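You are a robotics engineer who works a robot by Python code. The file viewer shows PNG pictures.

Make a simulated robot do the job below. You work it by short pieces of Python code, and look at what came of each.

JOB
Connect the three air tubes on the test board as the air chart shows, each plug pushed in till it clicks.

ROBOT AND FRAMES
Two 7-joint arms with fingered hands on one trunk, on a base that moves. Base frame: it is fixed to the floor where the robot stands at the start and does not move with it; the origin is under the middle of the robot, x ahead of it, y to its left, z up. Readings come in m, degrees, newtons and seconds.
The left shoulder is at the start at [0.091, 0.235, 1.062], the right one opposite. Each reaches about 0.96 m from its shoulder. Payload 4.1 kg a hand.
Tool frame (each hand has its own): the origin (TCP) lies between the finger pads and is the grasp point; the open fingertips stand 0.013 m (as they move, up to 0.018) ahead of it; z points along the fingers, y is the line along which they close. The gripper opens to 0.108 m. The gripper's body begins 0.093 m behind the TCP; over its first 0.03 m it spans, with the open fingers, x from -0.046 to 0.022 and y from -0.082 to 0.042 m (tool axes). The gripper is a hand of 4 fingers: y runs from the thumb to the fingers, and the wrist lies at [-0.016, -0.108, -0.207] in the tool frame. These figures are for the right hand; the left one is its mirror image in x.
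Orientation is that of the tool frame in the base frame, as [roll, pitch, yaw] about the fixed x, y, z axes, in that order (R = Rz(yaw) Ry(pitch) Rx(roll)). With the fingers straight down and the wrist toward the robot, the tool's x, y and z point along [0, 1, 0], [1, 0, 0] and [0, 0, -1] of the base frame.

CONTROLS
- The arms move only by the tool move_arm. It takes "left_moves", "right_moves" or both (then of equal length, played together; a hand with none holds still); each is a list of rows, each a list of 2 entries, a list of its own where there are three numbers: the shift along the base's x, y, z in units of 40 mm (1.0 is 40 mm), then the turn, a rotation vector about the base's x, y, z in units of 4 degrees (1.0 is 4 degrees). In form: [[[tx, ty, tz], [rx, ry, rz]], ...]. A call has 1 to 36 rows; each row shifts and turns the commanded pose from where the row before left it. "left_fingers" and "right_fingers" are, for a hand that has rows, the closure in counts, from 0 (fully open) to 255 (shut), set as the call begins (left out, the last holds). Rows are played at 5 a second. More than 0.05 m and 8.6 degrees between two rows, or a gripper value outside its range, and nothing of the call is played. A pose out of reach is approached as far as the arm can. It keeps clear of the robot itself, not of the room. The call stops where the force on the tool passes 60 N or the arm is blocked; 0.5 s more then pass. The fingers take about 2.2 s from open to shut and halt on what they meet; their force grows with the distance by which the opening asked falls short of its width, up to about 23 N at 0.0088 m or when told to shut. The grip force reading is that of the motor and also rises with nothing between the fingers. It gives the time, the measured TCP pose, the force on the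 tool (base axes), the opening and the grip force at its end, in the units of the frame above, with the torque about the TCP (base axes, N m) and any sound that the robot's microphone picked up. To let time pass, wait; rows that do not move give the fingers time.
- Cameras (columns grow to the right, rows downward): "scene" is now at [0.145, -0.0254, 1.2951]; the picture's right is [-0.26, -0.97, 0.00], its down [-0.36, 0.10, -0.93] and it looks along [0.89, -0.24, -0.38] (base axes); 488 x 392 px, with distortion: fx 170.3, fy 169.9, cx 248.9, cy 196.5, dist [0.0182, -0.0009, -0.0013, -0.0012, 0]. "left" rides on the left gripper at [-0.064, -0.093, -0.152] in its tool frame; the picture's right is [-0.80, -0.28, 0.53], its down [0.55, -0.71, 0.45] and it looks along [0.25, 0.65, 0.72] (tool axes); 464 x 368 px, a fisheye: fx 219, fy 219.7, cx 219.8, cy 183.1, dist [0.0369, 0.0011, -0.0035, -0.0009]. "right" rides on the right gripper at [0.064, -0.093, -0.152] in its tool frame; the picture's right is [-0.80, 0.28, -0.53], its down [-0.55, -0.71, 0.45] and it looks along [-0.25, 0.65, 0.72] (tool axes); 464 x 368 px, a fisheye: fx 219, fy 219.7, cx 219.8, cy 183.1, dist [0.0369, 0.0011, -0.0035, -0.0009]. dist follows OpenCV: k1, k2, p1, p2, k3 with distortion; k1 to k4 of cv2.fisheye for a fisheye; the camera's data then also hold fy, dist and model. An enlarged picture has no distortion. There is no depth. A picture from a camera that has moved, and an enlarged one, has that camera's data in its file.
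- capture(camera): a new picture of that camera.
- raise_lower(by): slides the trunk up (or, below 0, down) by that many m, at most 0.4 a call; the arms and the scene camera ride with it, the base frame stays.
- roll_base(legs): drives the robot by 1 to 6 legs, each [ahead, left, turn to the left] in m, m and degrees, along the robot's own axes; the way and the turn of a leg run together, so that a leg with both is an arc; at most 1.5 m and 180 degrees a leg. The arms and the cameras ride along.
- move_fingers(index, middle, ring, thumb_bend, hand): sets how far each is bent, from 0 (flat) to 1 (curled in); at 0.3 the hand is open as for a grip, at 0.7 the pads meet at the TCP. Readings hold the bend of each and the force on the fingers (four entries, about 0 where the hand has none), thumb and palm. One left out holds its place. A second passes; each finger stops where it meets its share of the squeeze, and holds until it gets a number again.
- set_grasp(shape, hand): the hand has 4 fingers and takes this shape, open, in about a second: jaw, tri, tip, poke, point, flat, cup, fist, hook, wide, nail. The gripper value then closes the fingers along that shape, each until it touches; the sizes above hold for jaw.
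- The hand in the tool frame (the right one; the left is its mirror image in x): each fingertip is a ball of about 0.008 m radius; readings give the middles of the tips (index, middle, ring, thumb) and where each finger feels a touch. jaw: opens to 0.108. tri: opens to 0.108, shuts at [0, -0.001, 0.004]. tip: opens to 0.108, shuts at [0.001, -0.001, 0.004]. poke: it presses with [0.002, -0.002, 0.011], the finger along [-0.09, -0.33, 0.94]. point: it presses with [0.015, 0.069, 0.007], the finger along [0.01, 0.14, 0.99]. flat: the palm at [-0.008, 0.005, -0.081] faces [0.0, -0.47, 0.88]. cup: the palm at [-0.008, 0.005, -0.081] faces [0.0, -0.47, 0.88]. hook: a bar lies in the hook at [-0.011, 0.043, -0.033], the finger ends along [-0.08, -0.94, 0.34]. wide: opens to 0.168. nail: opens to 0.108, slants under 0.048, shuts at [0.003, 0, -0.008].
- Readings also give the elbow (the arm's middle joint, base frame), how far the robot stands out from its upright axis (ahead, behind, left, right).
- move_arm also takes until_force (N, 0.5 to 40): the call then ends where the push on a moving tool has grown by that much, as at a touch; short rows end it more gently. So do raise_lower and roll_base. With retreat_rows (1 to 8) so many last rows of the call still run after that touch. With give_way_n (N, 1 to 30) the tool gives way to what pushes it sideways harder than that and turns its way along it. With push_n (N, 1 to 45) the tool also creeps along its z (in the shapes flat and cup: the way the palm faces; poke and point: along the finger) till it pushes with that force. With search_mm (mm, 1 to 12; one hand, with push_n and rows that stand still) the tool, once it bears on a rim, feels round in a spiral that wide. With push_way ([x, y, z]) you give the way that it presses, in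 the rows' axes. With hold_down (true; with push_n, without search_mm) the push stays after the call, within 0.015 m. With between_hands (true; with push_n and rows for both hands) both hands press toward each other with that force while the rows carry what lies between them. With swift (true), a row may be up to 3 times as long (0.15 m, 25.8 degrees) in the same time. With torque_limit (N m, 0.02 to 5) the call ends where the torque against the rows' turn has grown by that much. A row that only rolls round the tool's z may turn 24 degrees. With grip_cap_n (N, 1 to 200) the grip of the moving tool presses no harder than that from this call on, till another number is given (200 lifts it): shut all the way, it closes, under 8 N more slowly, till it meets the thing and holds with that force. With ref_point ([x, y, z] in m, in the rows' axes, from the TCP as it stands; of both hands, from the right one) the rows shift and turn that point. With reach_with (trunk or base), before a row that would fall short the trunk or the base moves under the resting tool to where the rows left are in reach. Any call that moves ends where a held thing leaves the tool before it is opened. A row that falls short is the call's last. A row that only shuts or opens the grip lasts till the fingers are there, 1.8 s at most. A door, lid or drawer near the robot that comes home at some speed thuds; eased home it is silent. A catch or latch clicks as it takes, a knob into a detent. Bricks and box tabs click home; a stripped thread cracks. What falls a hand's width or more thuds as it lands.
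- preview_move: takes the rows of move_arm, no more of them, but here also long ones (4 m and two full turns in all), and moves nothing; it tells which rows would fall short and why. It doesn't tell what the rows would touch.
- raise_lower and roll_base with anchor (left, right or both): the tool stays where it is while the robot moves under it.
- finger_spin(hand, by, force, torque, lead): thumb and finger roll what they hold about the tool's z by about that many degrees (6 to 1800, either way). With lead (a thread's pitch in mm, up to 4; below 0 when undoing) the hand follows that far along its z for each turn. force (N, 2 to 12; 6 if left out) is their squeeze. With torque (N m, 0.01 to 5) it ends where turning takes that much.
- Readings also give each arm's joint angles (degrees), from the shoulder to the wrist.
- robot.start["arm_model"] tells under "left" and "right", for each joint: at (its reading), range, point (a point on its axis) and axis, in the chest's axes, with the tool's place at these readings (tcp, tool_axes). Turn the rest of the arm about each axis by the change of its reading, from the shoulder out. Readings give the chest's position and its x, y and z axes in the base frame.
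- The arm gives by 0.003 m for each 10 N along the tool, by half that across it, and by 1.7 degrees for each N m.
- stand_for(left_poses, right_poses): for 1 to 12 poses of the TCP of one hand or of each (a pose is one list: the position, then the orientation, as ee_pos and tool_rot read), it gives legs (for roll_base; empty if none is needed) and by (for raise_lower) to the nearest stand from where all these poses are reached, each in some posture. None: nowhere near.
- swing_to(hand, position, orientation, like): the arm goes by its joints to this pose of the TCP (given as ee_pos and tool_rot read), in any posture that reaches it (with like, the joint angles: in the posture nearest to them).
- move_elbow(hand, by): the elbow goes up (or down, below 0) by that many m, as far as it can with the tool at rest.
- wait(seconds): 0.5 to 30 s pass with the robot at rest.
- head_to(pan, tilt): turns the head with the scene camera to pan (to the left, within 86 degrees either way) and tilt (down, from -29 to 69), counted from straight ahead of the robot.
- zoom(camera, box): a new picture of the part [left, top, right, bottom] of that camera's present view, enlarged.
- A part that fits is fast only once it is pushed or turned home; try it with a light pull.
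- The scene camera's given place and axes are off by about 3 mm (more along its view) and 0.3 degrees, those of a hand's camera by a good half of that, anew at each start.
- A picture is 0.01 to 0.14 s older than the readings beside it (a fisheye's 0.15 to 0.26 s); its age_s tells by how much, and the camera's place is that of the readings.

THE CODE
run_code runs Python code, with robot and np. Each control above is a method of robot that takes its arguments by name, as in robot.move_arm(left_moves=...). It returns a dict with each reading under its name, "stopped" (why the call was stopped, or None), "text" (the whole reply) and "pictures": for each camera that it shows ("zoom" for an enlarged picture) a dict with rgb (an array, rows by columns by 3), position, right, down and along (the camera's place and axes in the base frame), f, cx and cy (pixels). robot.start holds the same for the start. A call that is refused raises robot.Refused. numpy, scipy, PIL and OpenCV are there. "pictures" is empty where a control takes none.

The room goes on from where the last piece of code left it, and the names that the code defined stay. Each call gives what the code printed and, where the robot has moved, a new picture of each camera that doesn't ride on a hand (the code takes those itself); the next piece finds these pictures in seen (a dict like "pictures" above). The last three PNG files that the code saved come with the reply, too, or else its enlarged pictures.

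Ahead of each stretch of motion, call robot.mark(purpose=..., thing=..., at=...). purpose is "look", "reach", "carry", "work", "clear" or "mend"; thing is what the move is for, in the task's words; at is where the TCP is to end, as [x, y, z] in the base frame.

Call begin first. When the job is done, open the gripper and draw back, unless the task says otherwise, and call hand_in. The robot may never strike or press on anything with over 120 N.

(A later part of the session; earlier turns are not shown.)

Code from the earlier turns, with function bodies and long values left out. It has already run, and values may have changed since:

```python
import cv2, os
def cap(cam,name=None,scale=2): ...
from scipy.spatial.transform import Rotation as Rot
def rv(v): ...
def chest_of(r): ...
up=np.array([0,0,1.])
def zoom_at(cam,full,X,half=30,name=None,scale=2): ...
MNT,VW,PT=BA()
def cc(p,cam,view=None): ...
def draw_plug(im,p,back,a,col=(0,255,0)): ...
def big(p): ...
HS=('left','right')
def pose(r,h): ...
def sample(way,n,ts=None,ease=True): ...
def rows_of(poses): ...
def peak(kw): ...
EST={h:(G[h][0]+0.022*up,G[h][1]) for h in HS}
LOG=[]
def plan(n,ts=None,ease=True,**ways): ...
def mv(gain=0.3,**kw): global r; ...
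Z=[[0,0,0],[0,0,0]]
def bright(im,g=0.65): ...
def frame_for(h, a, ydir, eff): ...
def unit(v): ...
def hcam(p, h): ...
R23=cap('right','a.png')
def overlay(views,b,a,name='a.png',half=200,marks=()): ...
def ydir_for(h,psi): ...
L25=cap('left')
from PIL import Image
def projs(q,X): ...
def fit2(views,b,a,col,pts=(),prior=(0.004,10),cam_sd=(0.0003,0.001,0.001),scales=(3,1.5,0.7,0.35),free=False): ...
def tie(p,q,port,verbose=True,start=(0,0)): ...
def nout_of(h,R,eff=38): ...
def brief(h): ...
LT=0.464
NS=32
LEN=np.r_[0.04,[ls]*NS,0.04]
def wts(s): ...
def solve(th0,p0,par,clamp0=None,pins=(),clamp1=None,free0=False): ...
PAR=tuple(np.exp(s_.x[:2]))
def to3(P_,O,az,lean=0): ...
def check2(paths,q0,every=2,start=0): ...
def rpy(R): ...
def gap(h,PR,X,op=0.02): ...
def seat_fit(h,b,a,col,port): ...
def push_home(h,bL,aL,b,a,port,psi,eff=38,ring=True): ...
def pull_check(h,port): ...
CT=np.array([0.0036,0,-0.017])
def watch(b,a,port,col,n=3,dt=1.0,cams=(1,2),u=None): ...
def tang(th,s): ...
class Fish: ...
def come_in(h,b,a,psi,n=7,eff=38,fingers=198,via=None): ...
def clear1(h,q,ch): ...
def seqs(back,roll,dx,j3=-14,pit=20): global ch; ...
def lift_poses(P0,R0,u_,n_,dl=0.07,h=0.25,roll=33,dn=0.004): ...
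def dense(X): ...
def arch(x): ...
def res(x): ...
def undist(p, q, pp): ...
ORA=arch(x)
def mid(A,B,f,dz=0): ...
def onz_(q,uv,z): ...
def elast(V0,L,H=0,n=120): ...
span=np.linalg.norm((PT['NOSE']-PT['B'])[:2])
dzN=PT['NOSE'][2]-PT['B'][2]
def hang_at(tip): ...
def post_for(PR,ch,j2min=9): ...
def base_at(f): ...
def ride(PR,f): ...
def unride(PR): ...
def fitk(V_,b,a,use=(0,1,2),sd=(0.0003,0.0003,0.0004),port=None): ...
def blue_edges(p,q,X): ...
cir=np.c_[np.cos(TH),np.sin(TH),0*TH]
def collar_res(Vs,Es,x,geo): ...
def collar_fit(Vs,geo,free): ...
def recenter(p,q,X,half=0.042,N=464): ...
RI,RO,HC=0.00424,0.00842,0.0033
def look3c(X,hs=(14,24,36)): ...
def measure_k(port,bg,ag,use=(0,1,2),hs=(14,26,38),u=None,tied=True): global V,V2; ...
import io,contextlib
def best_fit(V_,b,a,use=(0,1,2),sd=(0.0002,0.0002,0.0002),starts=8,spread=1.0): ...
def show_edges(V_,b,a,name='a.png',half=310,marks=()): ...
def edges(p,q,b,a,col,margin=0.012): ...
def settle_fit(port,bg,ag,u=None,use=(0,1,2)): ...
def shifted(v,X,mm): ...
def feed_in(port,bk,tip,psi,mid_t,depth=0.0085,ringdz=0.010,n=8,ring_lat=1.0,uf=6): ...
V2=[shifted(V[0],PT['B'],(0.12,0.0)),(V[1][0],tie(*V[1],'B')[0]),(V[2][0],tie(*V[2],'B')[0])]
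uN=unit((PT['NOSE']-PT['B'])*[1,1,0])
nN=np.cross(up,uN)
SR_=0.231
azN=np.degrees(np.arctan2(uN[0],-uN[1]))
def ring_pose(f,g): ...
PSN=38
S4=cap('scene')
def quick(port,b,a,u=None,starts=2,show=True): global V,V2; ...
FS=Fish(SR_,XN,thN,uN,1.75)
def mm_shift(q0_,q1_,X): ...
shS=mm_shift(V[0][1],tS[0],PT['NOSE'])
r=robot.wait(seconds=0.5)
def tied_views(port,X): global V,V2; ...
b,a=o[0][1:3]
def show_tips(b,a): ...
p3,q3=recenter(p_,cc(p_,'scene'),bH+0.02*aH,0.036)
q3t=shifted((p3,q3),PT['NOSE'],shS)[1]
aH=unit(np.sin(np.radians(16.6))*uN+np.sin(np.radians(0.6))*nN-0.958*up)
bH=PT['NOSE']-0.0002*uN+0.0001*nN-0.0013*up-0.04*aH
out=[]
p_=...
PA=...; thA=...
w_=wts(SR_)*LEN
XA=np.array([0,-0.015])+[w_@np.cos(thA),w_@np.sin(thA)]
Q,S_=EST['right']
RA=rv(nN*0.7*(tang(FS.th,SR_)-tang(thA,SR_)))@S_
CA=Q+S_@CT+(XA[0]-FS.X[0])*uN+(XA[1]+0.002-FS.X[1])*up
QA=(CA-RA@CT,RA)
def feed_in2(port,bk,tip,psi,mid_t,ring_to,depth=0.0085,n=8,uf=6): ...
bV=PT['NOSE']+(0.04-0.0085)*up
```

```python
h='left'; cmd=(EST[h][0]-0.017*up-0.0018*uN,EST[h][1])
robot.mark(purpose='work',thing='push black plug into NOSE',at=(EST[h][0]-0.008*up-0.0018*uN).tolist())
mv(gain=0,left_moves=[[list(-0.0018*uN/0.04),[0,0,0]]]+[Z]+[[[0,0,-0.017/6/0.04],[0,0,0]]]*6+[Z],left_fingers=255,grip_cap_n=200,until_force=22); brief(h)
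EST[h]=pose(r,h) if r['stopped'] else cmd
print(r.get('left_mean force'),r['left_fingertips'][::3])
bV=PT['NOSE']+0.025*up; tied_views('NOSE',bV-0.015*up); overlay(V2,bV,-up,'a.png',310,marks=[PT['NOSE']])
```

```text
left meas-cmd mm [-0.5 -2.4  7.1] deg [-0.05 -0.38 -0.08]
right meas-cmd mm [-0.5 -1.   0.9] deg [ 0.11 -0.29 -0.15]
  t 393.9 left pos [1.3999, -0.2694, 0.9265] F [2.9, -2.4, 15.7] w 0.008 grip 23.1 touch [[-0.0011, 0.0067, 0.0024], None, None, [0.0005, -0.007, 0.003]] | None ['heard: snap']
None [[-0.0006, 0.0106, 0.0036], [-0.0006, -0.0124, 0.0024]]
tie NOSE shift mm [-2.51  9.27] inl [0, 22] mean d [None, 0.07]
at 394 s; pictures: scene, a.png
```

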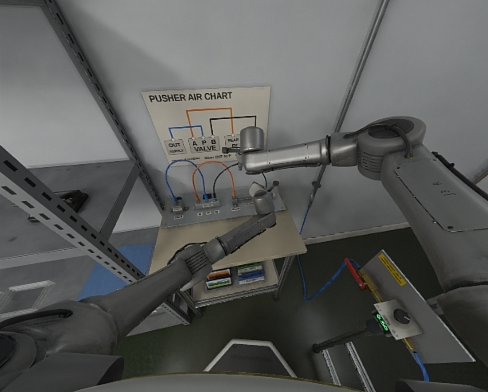

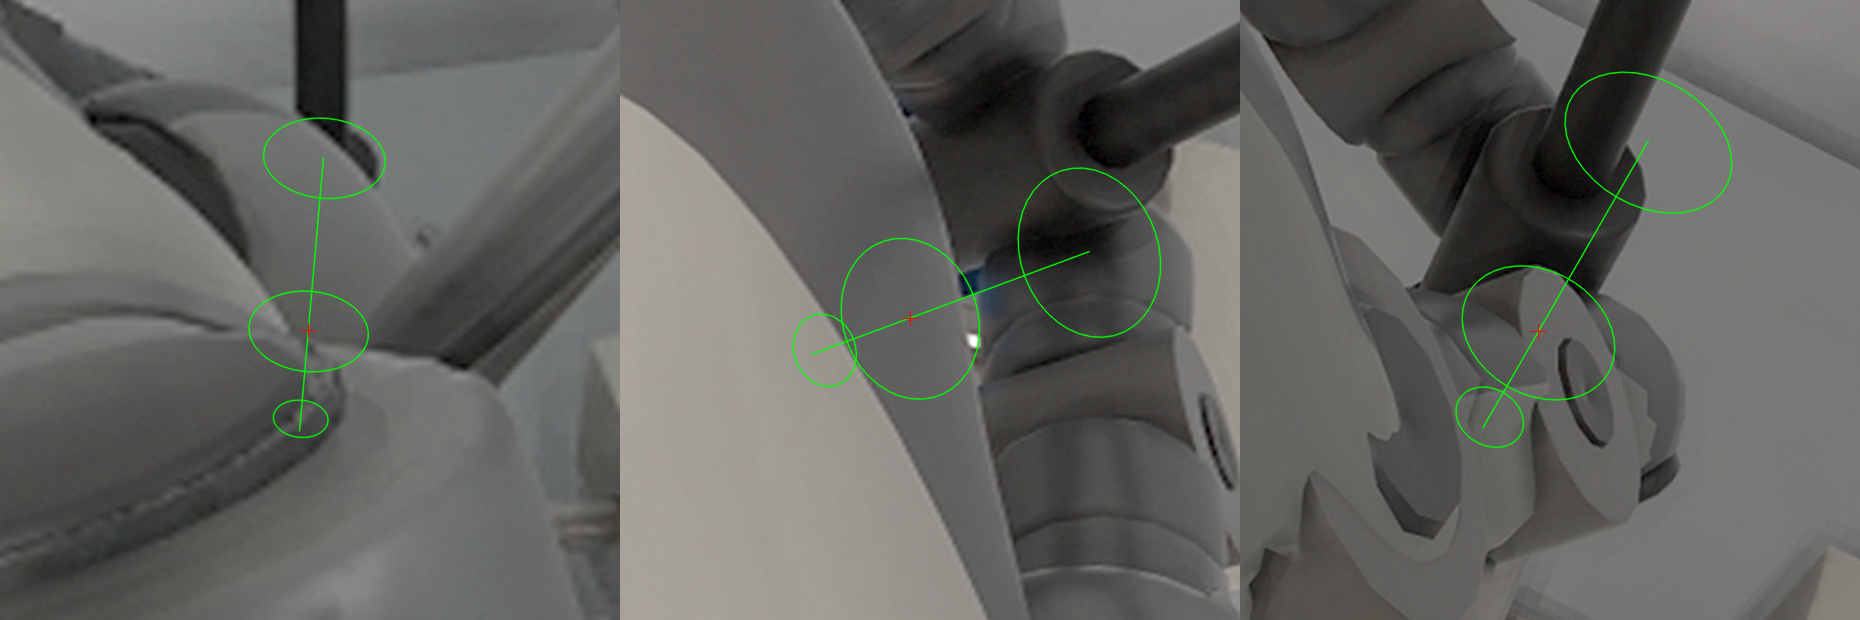

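```python
pull_check('left','NOSE'); print(r.get('left_mean force'),r['text'].split('\n')[-1])
V=look3c(bV-0.015*up,hs=(14,28,40)); overlay([shifted(V[0],PT['NOSE'],shS),V[1],V[2]],bV,-up,'a.png',310,marks=[PT['NOSE']])
pr=cap('right','r.png',2); pl=cap('left','l.png',2)
```

```text
left meas-cmd mm [ 0.  -2.5 -3.9] deg [0.14 0.14 0.  ]
right meas-cmd mm [ 0.4 -1.2  1. ] deg [ 0.12 -0.39 -0.16]
  t 395.3 left pos [1.4004, -0.2695, 0.9274] F [1.3, -1.6, -0.2] w 0.0073 grip 22.8 touch [[-0.0002, 0.0054, 0.0017], None, None, [-0.0008, -0.0064, 0.0018]] | stopped in row 4 (left hand): the force on the tool changed by as much as was asked; the commanded pose now lies on the row's line, as far along as the tool got []
rose mm 0.9
None stopped in row 4 (left hand): the force on the tool changed by as much as was asked; the commanded pose now lies on the row's line, as far along as the tool got
at 395 s; pictures: scene, a.png, r.png, l.png
```

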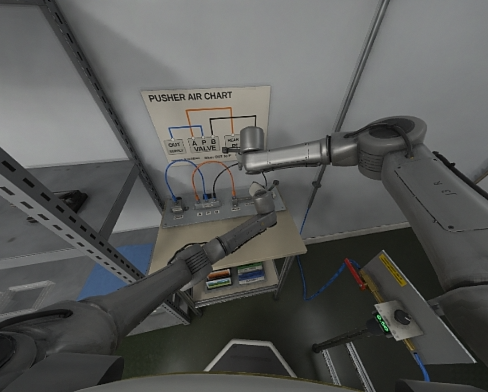

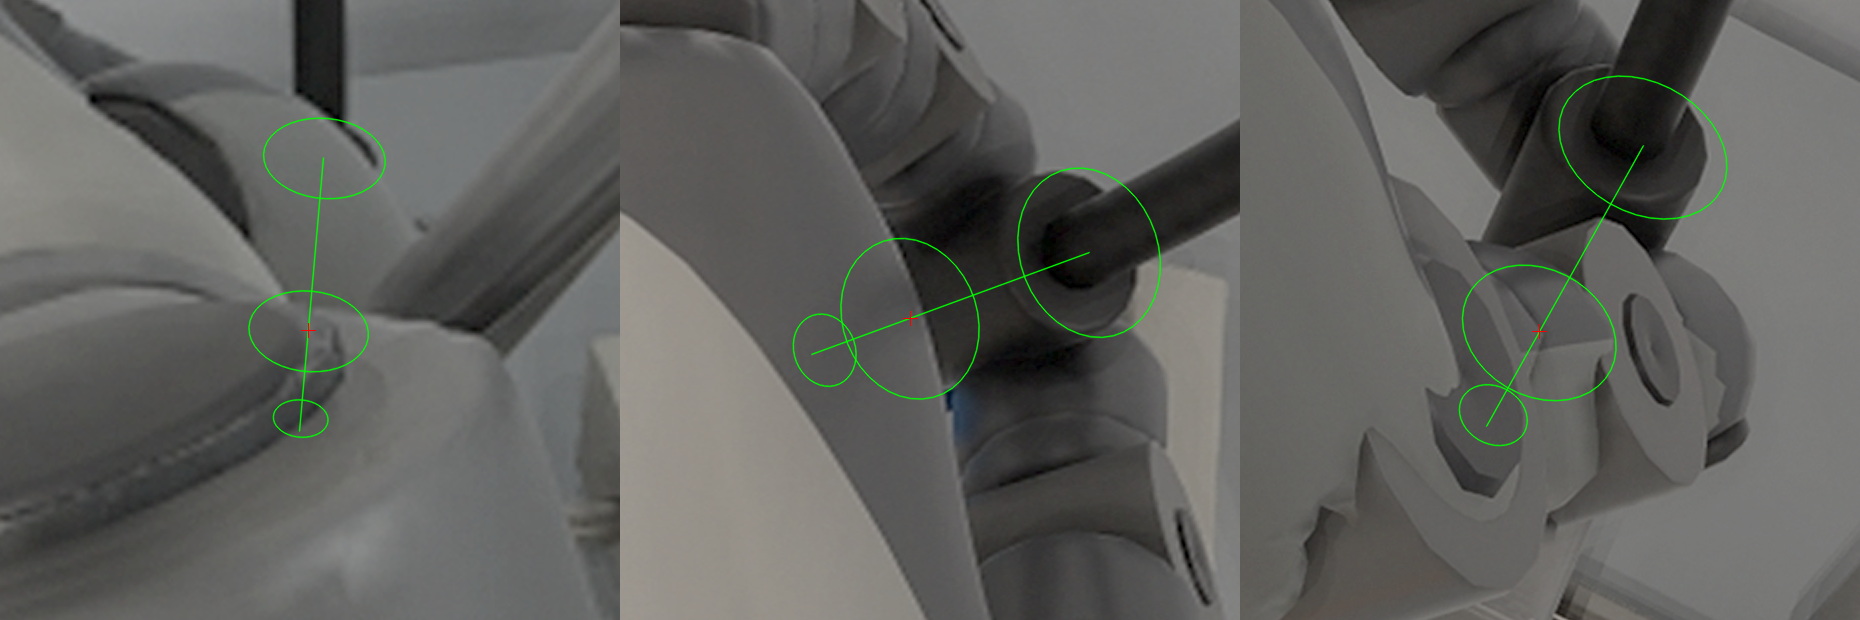

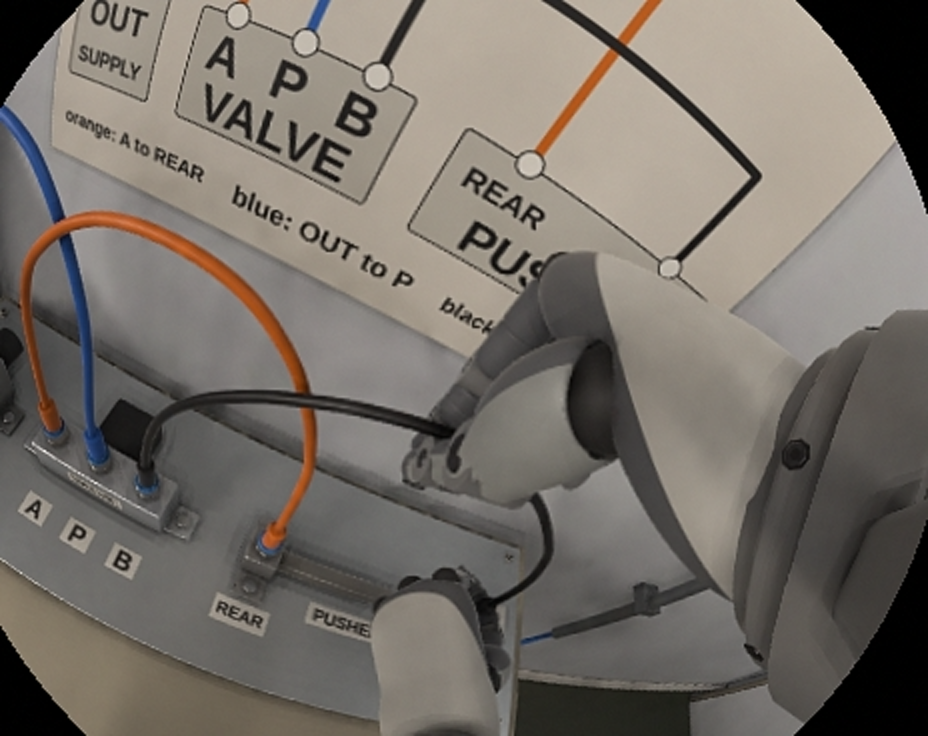

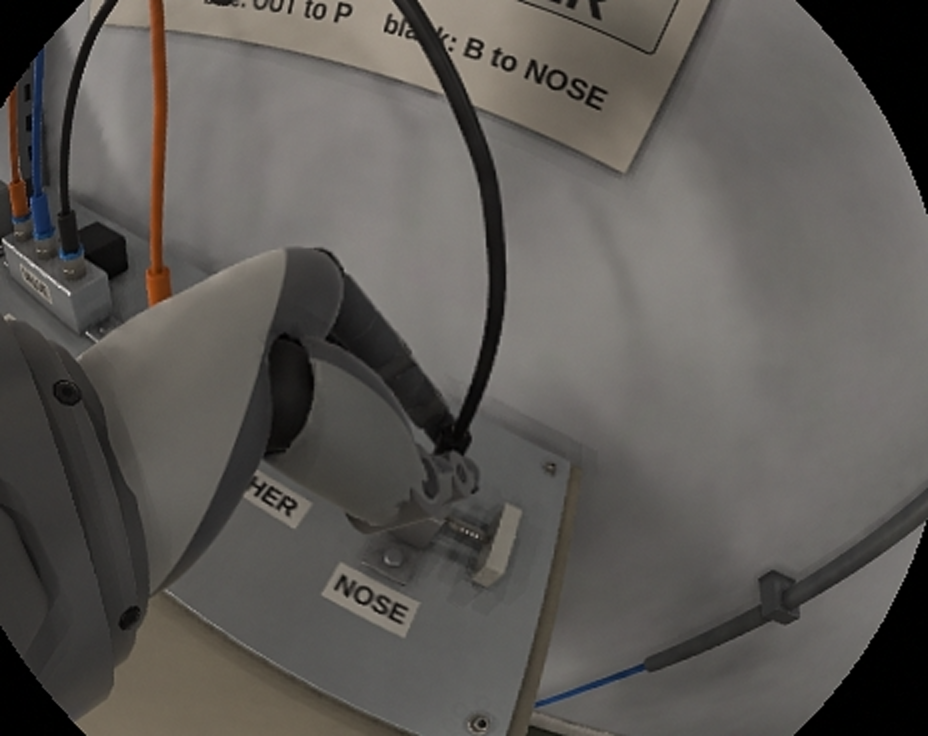

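```python
PL,RL=EST['left']; PRr,RR=EST['right']; nin=nout_of('left',RL); zr=RR[:,2]
Lrel=[(PL-0.026*nin+0.002*up,RL),(PL-0.055*nin-0.03*nN+0.018*up,RL),(PL-0.075*nin-0.075*nN+0.035*up,RL)]
Rrel=[(PRr-0.05*zr,RR),(PRr-0.075*zr-0.035*nN,RR),(PRr-0.105*zr-0.11*nN-0.02*uN*-1,RR)]
ts=[0,0.35,0.66,1]; n=12
paths={'left':sample([EST['left']]+Lrel,n,ts),'right':sample([EST['right']]+Rrel,n,ts)}
ch=chest_of(r); q0={h:np.array(r[h+'_joint angles']) for h in HS}; check2(paths,q0,3)
BLK=to3(PA,PT['B'],azN)
print([ (gap('right',p,BLK,0.026)[0],gap('right',p,ORA,0.026)[0]) for p in paths['right']])
print([ (gap('left',p,BLK[:-3],0.023)[0],gap('left',p,ORA,0.023)[0]) for p in paths['left'][::2]])
kwrel={k:[Z]*2+v for k,v in plan(n,ts=ts,left=Lrel,right=Rrel).items()}; print(peak(kwrel),Lrel[-1][0],Rrel[-1][0],robot.preview_move(**kwrel)['text'].split('\n')[0])
```

```text
3 arms 0.097 hand-fing | L 0.090 wrist-edge | R 0.198 upper-pole [ 50.  12. -67.  67. -11. -64. 153.] [ 94.  28. -95.  84.  51. -53.  89.]
6 arms 0.117 hand-fing | L 0.081 wrist-edge | R 0.203 upper-pole [ 46.  16. -66.  78. -12. -70. 152.] [ 96.  31. -94.  90.  53. -55.  90.]
9 arms 0.118 cam-fing | L 0.058 upper-post | R 0.202 upper-pole [ 42.  19. -67.  92. -15. -80. 150.] [ 98.  39. -93. 104.  52. -61.  95.]
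12 arms 0.101 cam-fing | L 0.051 upper-post | R 0.201 upper-pole [ 40.  20. -67.  98. -16. -84. 149.] [ 99.  45. -92. 115.  51. -64.  99.]
[(0.019, 0.046), (0.016, 0.048), (0.012, 0.052), (0.013, 0.059), (0.021, 0.066), (0.032, 0.075), (0.037, 0.081), (0.045, 0.087), (0.059, 0.099), (0.077, 0.116), (0.096, 0.133), (0.111, 0.148), (0.12, 0.157)]
[(0.035, 0.063), (0.037, 0.059), (0.042, 0.054), (0.049, 0.061), (0.074, 0.075), (0.099, 0.096), (0.114, 0.11)]
{'left_moves': (np.float64(24.2), np.float64(0.0)), 'right_moves': (np.float64(23.6), np.float64(0.0))} [ 1.2737 -0.2229  0.9627] [ 1.2708 -0.181   1.1852] every row is in reach
at 395 s; pictures: scene
```

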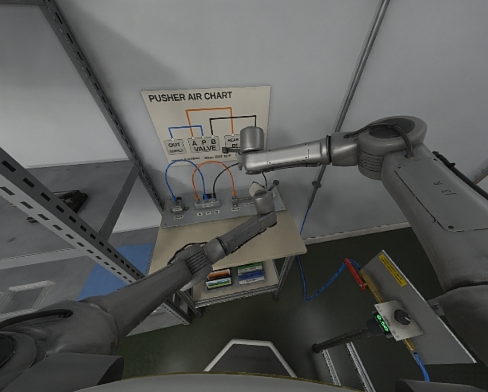

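```python
robot.mark(purpose='clear',thing='black tube',at=Lrel[-1][0].tolist())
mv(**kwrel,left_fingers=175,right_fingers=160); brief('left'); brief('right')
r=robot.wait(seconds=1.5); LOG.append(r); print([l for l in r['text'].split('\n') if 'heard' in l])
S4=cap('scene'); pl=cap('left','l.png',2); pr=cap('right','r.png',2)
zoom_at('scene',S4,np.array([1.38,-0.04,1.05]),62,'s.png')
```

```text
left meas-cmd mm [ 0.2  2.  -1.1] deg [0. 0. 0.]
right meas-cmd mm [ 0.7  0.1 -0.8] deg [ 0.02 -0.29 -0.05]
  t 400.3 left pos [1.2739, -0.2209, 0.9616] F [0.4, -0.1, -1.1] w 0.035 grip 0.2 touch None | None []
  t 400.3 right pos [1.2715, -0.1809, 1.1844] F [0.9, 0.0, -0.2] w 0.0377 grip 0.0 touch None | None []
[]
at 402 s; pictures: scene, l.png, r.png, s.png
```

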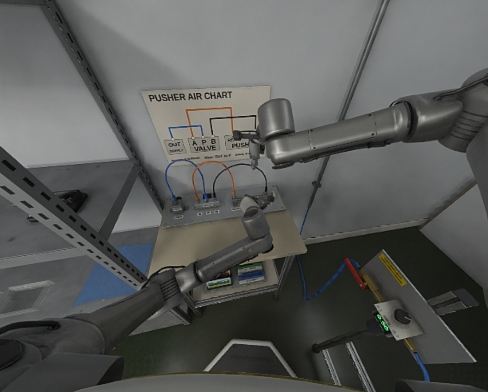

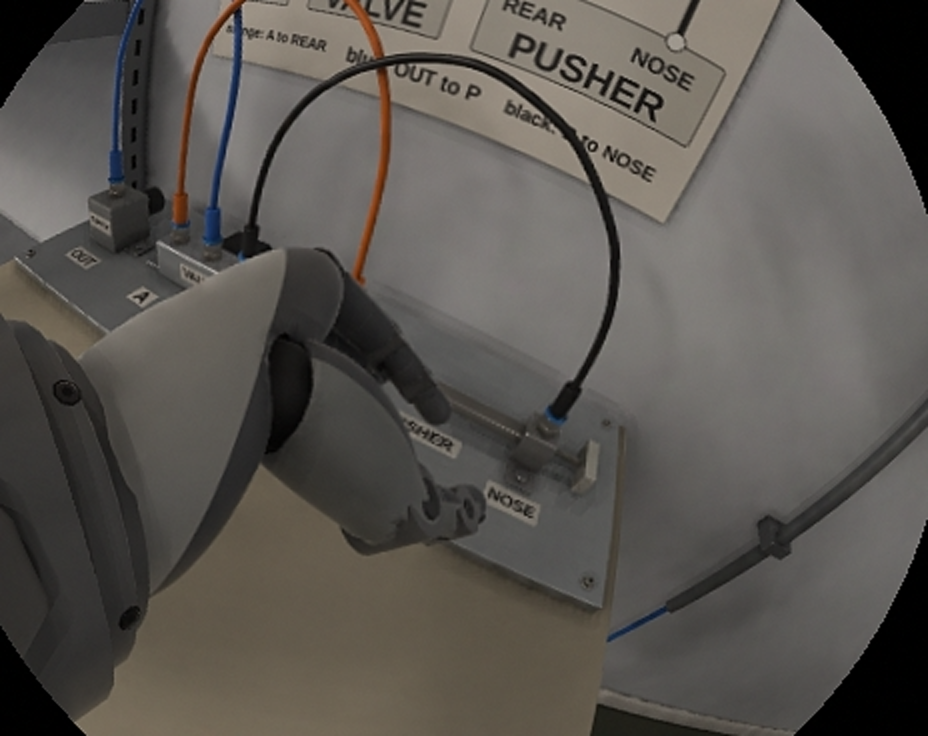

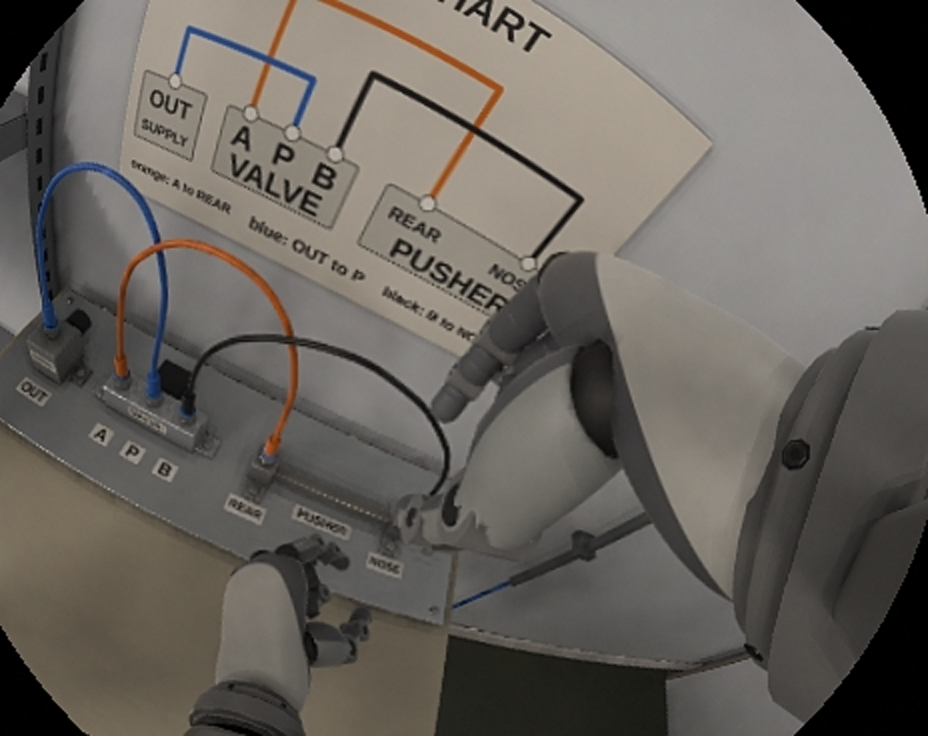

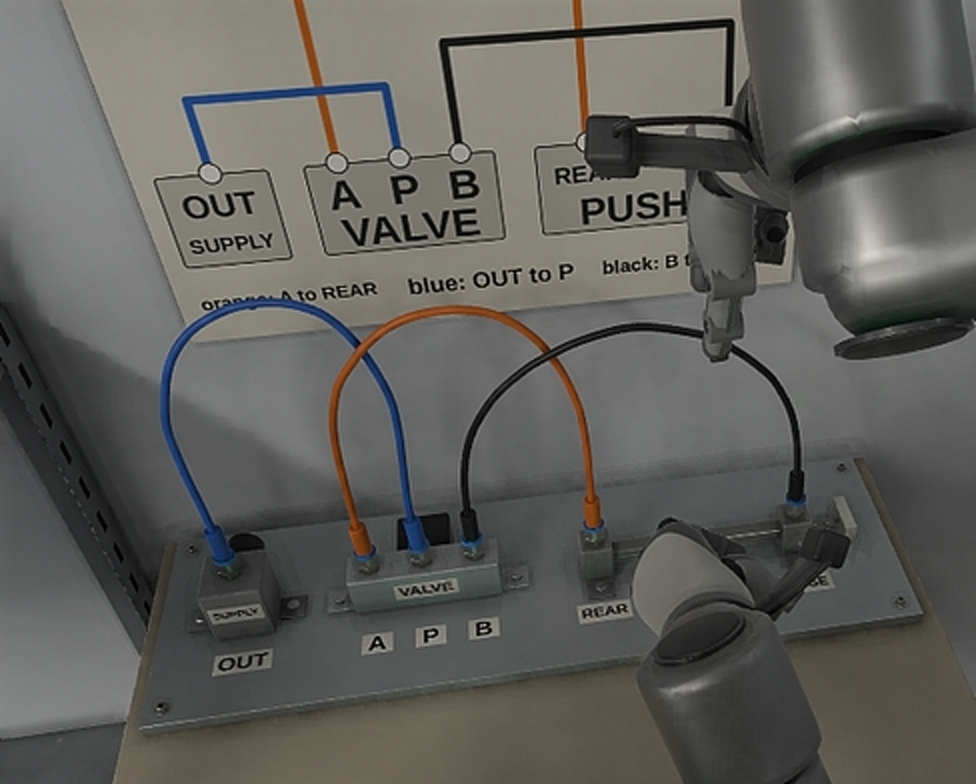

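```python
rows_=[]
for cams in ([('scene',n_) for n_ in ('OUT','A','P','B','REAR','NOSE')],[('left','OUT'),('left','A'),('left','P'),('right','B'),('right','REAR'),('left','NOSE')]):
    outs=[]
    for cam,n_ in cams:
        X=PT[n_]+0.009*up; full=S4 if cam=='scene' else hcam(L25 if cam=='left' else R23,cam)
        p_=zoom_at(cam,full,X,10 if cam=='scene' else 22); q_=cc(p_,'scene') if cam=='scene' else hcam(p_,cam); p3,q3=recenter(p_,q_,X,0.024,310)
        im=bright(p3['rgb']).copy(); cv2.putText(im,n_,(6,22),cv2.FONT_HERSHEY_SIMPLEX,0.7,(255,255,0),2); outs.append(im)
    rows_.append(np.hstack(outs))
Image.fromarray(np.vstack(rows_)).save('a.png')
print([(e['t'],l) for e in LOG for l in e['text'].split('\n') if 'heard' in l])
```

```text
[(61.3, 'heard: thud'), (126.6, 'heard: snap'), (160.0, 'heard: snap'), (162.9, 'heard: pop'), (164.8, 'heard: snap'), (200.9, 'heard: thud'), (242.3, 'heard: snap'), (268.5, 'heard: snap'), (287.0, 'heard: thud'), (359.6, 'heard: snap'), (393.9, 'heard: snap')]
at 402 s; pictures: a.png
```

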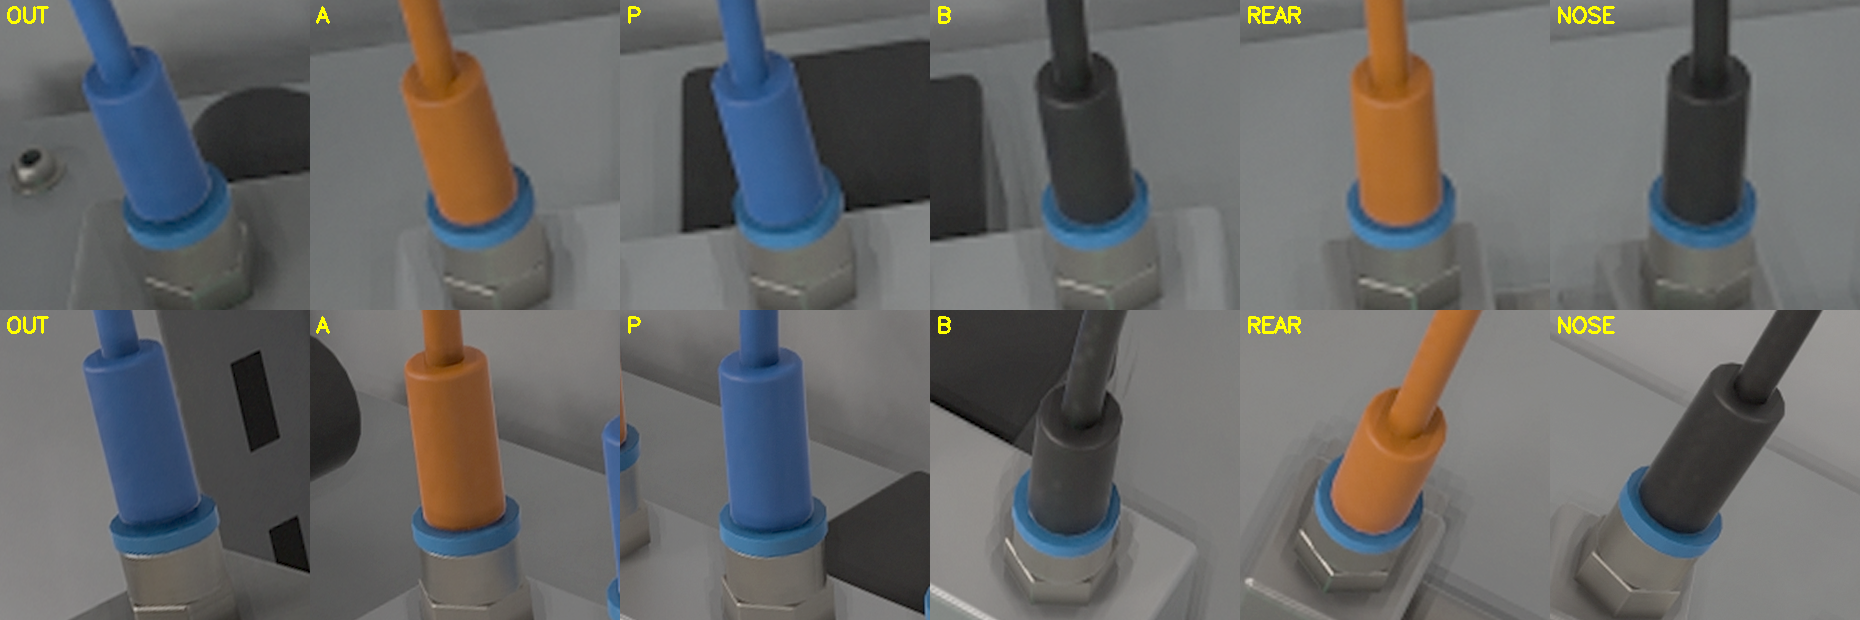

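```python
for n_,col,cams in (('OUT','b',('scene','left','right')),('A','o',('scene','left','right')),('P','b',('scene','left','right')),('B','k',('scene','right')),('REAR','o',('scene','right')),('NOSE','k',('scene','left'))):
    PORTX=PT[n_]+1; W=[]; X=PT[n_]+0.009*up
    for cam in cams:
        full=S4 if cam=='scene' else hcam(L25 if cam=='left' else R23,cam)
        p_=zoom_at(cam,full,X,12 if cam=='scene' else 24); p3,q3=recenter(p_,cc(p_,'scene') if cam=='scene' else hcam(p_,cam),X,0.034)
        q4,k_=tie(p3,q3,n_,verbose=False); W.append((p3,q4 if k_>60 else q3))
    with contextlib.redirect_stdout(io.StringIO()) as f: bb,aa=fit2(W,PT[n_]+0.025*up,-up,col,prior=(0.003,3),cam_sd=[0.0002]*len(W),scales=(1.2,0.7,0.35))
    print(n_,'sleeve end over collar mm',round(((bb+0.025*aa)-PT[n_])[2]*1000,1),'tilt',round(np.degrees(np.arccos(-aa[2])),1),f.getvalue().strip()[:60])
```

```text
OUT sleeve end over collar mm 0.7 tilt 3.9 fit2 inliers [64, 61, 73] rms mm [0.16, 0.12, 0.13] cam offs
A sleeve end over collar mm -0.2 tilt 3.1 fit2 inliers [74, 74, 85] rms mm [0.14, 0.13, 0.09] cam offs
P sleeve end over collar mm 0.2 tilt 4.9 fit2 inliers [58, 65, 86] rms mm [0.24, 0.16, 0.1] cam offs 
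B sleeve end over collar mm -0.2 tilt 1.2 fit2 inliers [133, 111] rms mm [0.17, 0.14] cam offs [ 0. -0
REAR sleeve end over collar mm -0.3 tilt 1.7 fit2 inliers [80, 76] rms mm [0.16, 0.06] cam offs [ 0. -0. 
NOSE sleeve end over collar mm -0.2 tilt 3.9 fit2 inliers [135, 138] rms mm [0.17, 0.15] cam offs [ 0.1 -
at 402 s; pictures: 884_zoom.png, 885_zoom.png, 886_zoom.png
```

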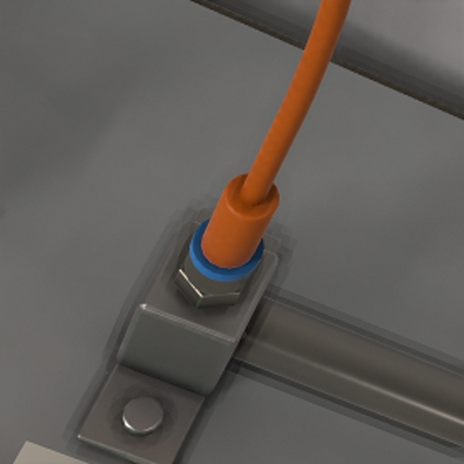

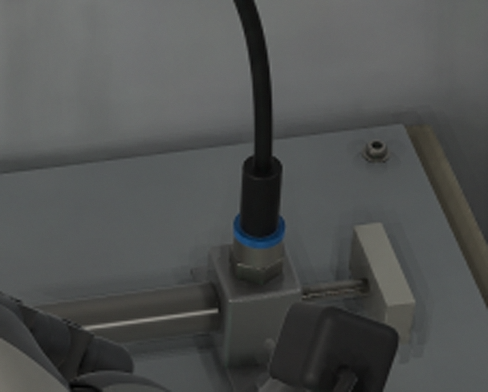

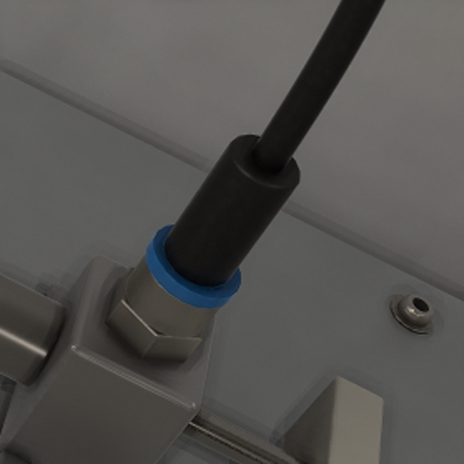

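Request:
hand_in()

```text
Handed in.
```

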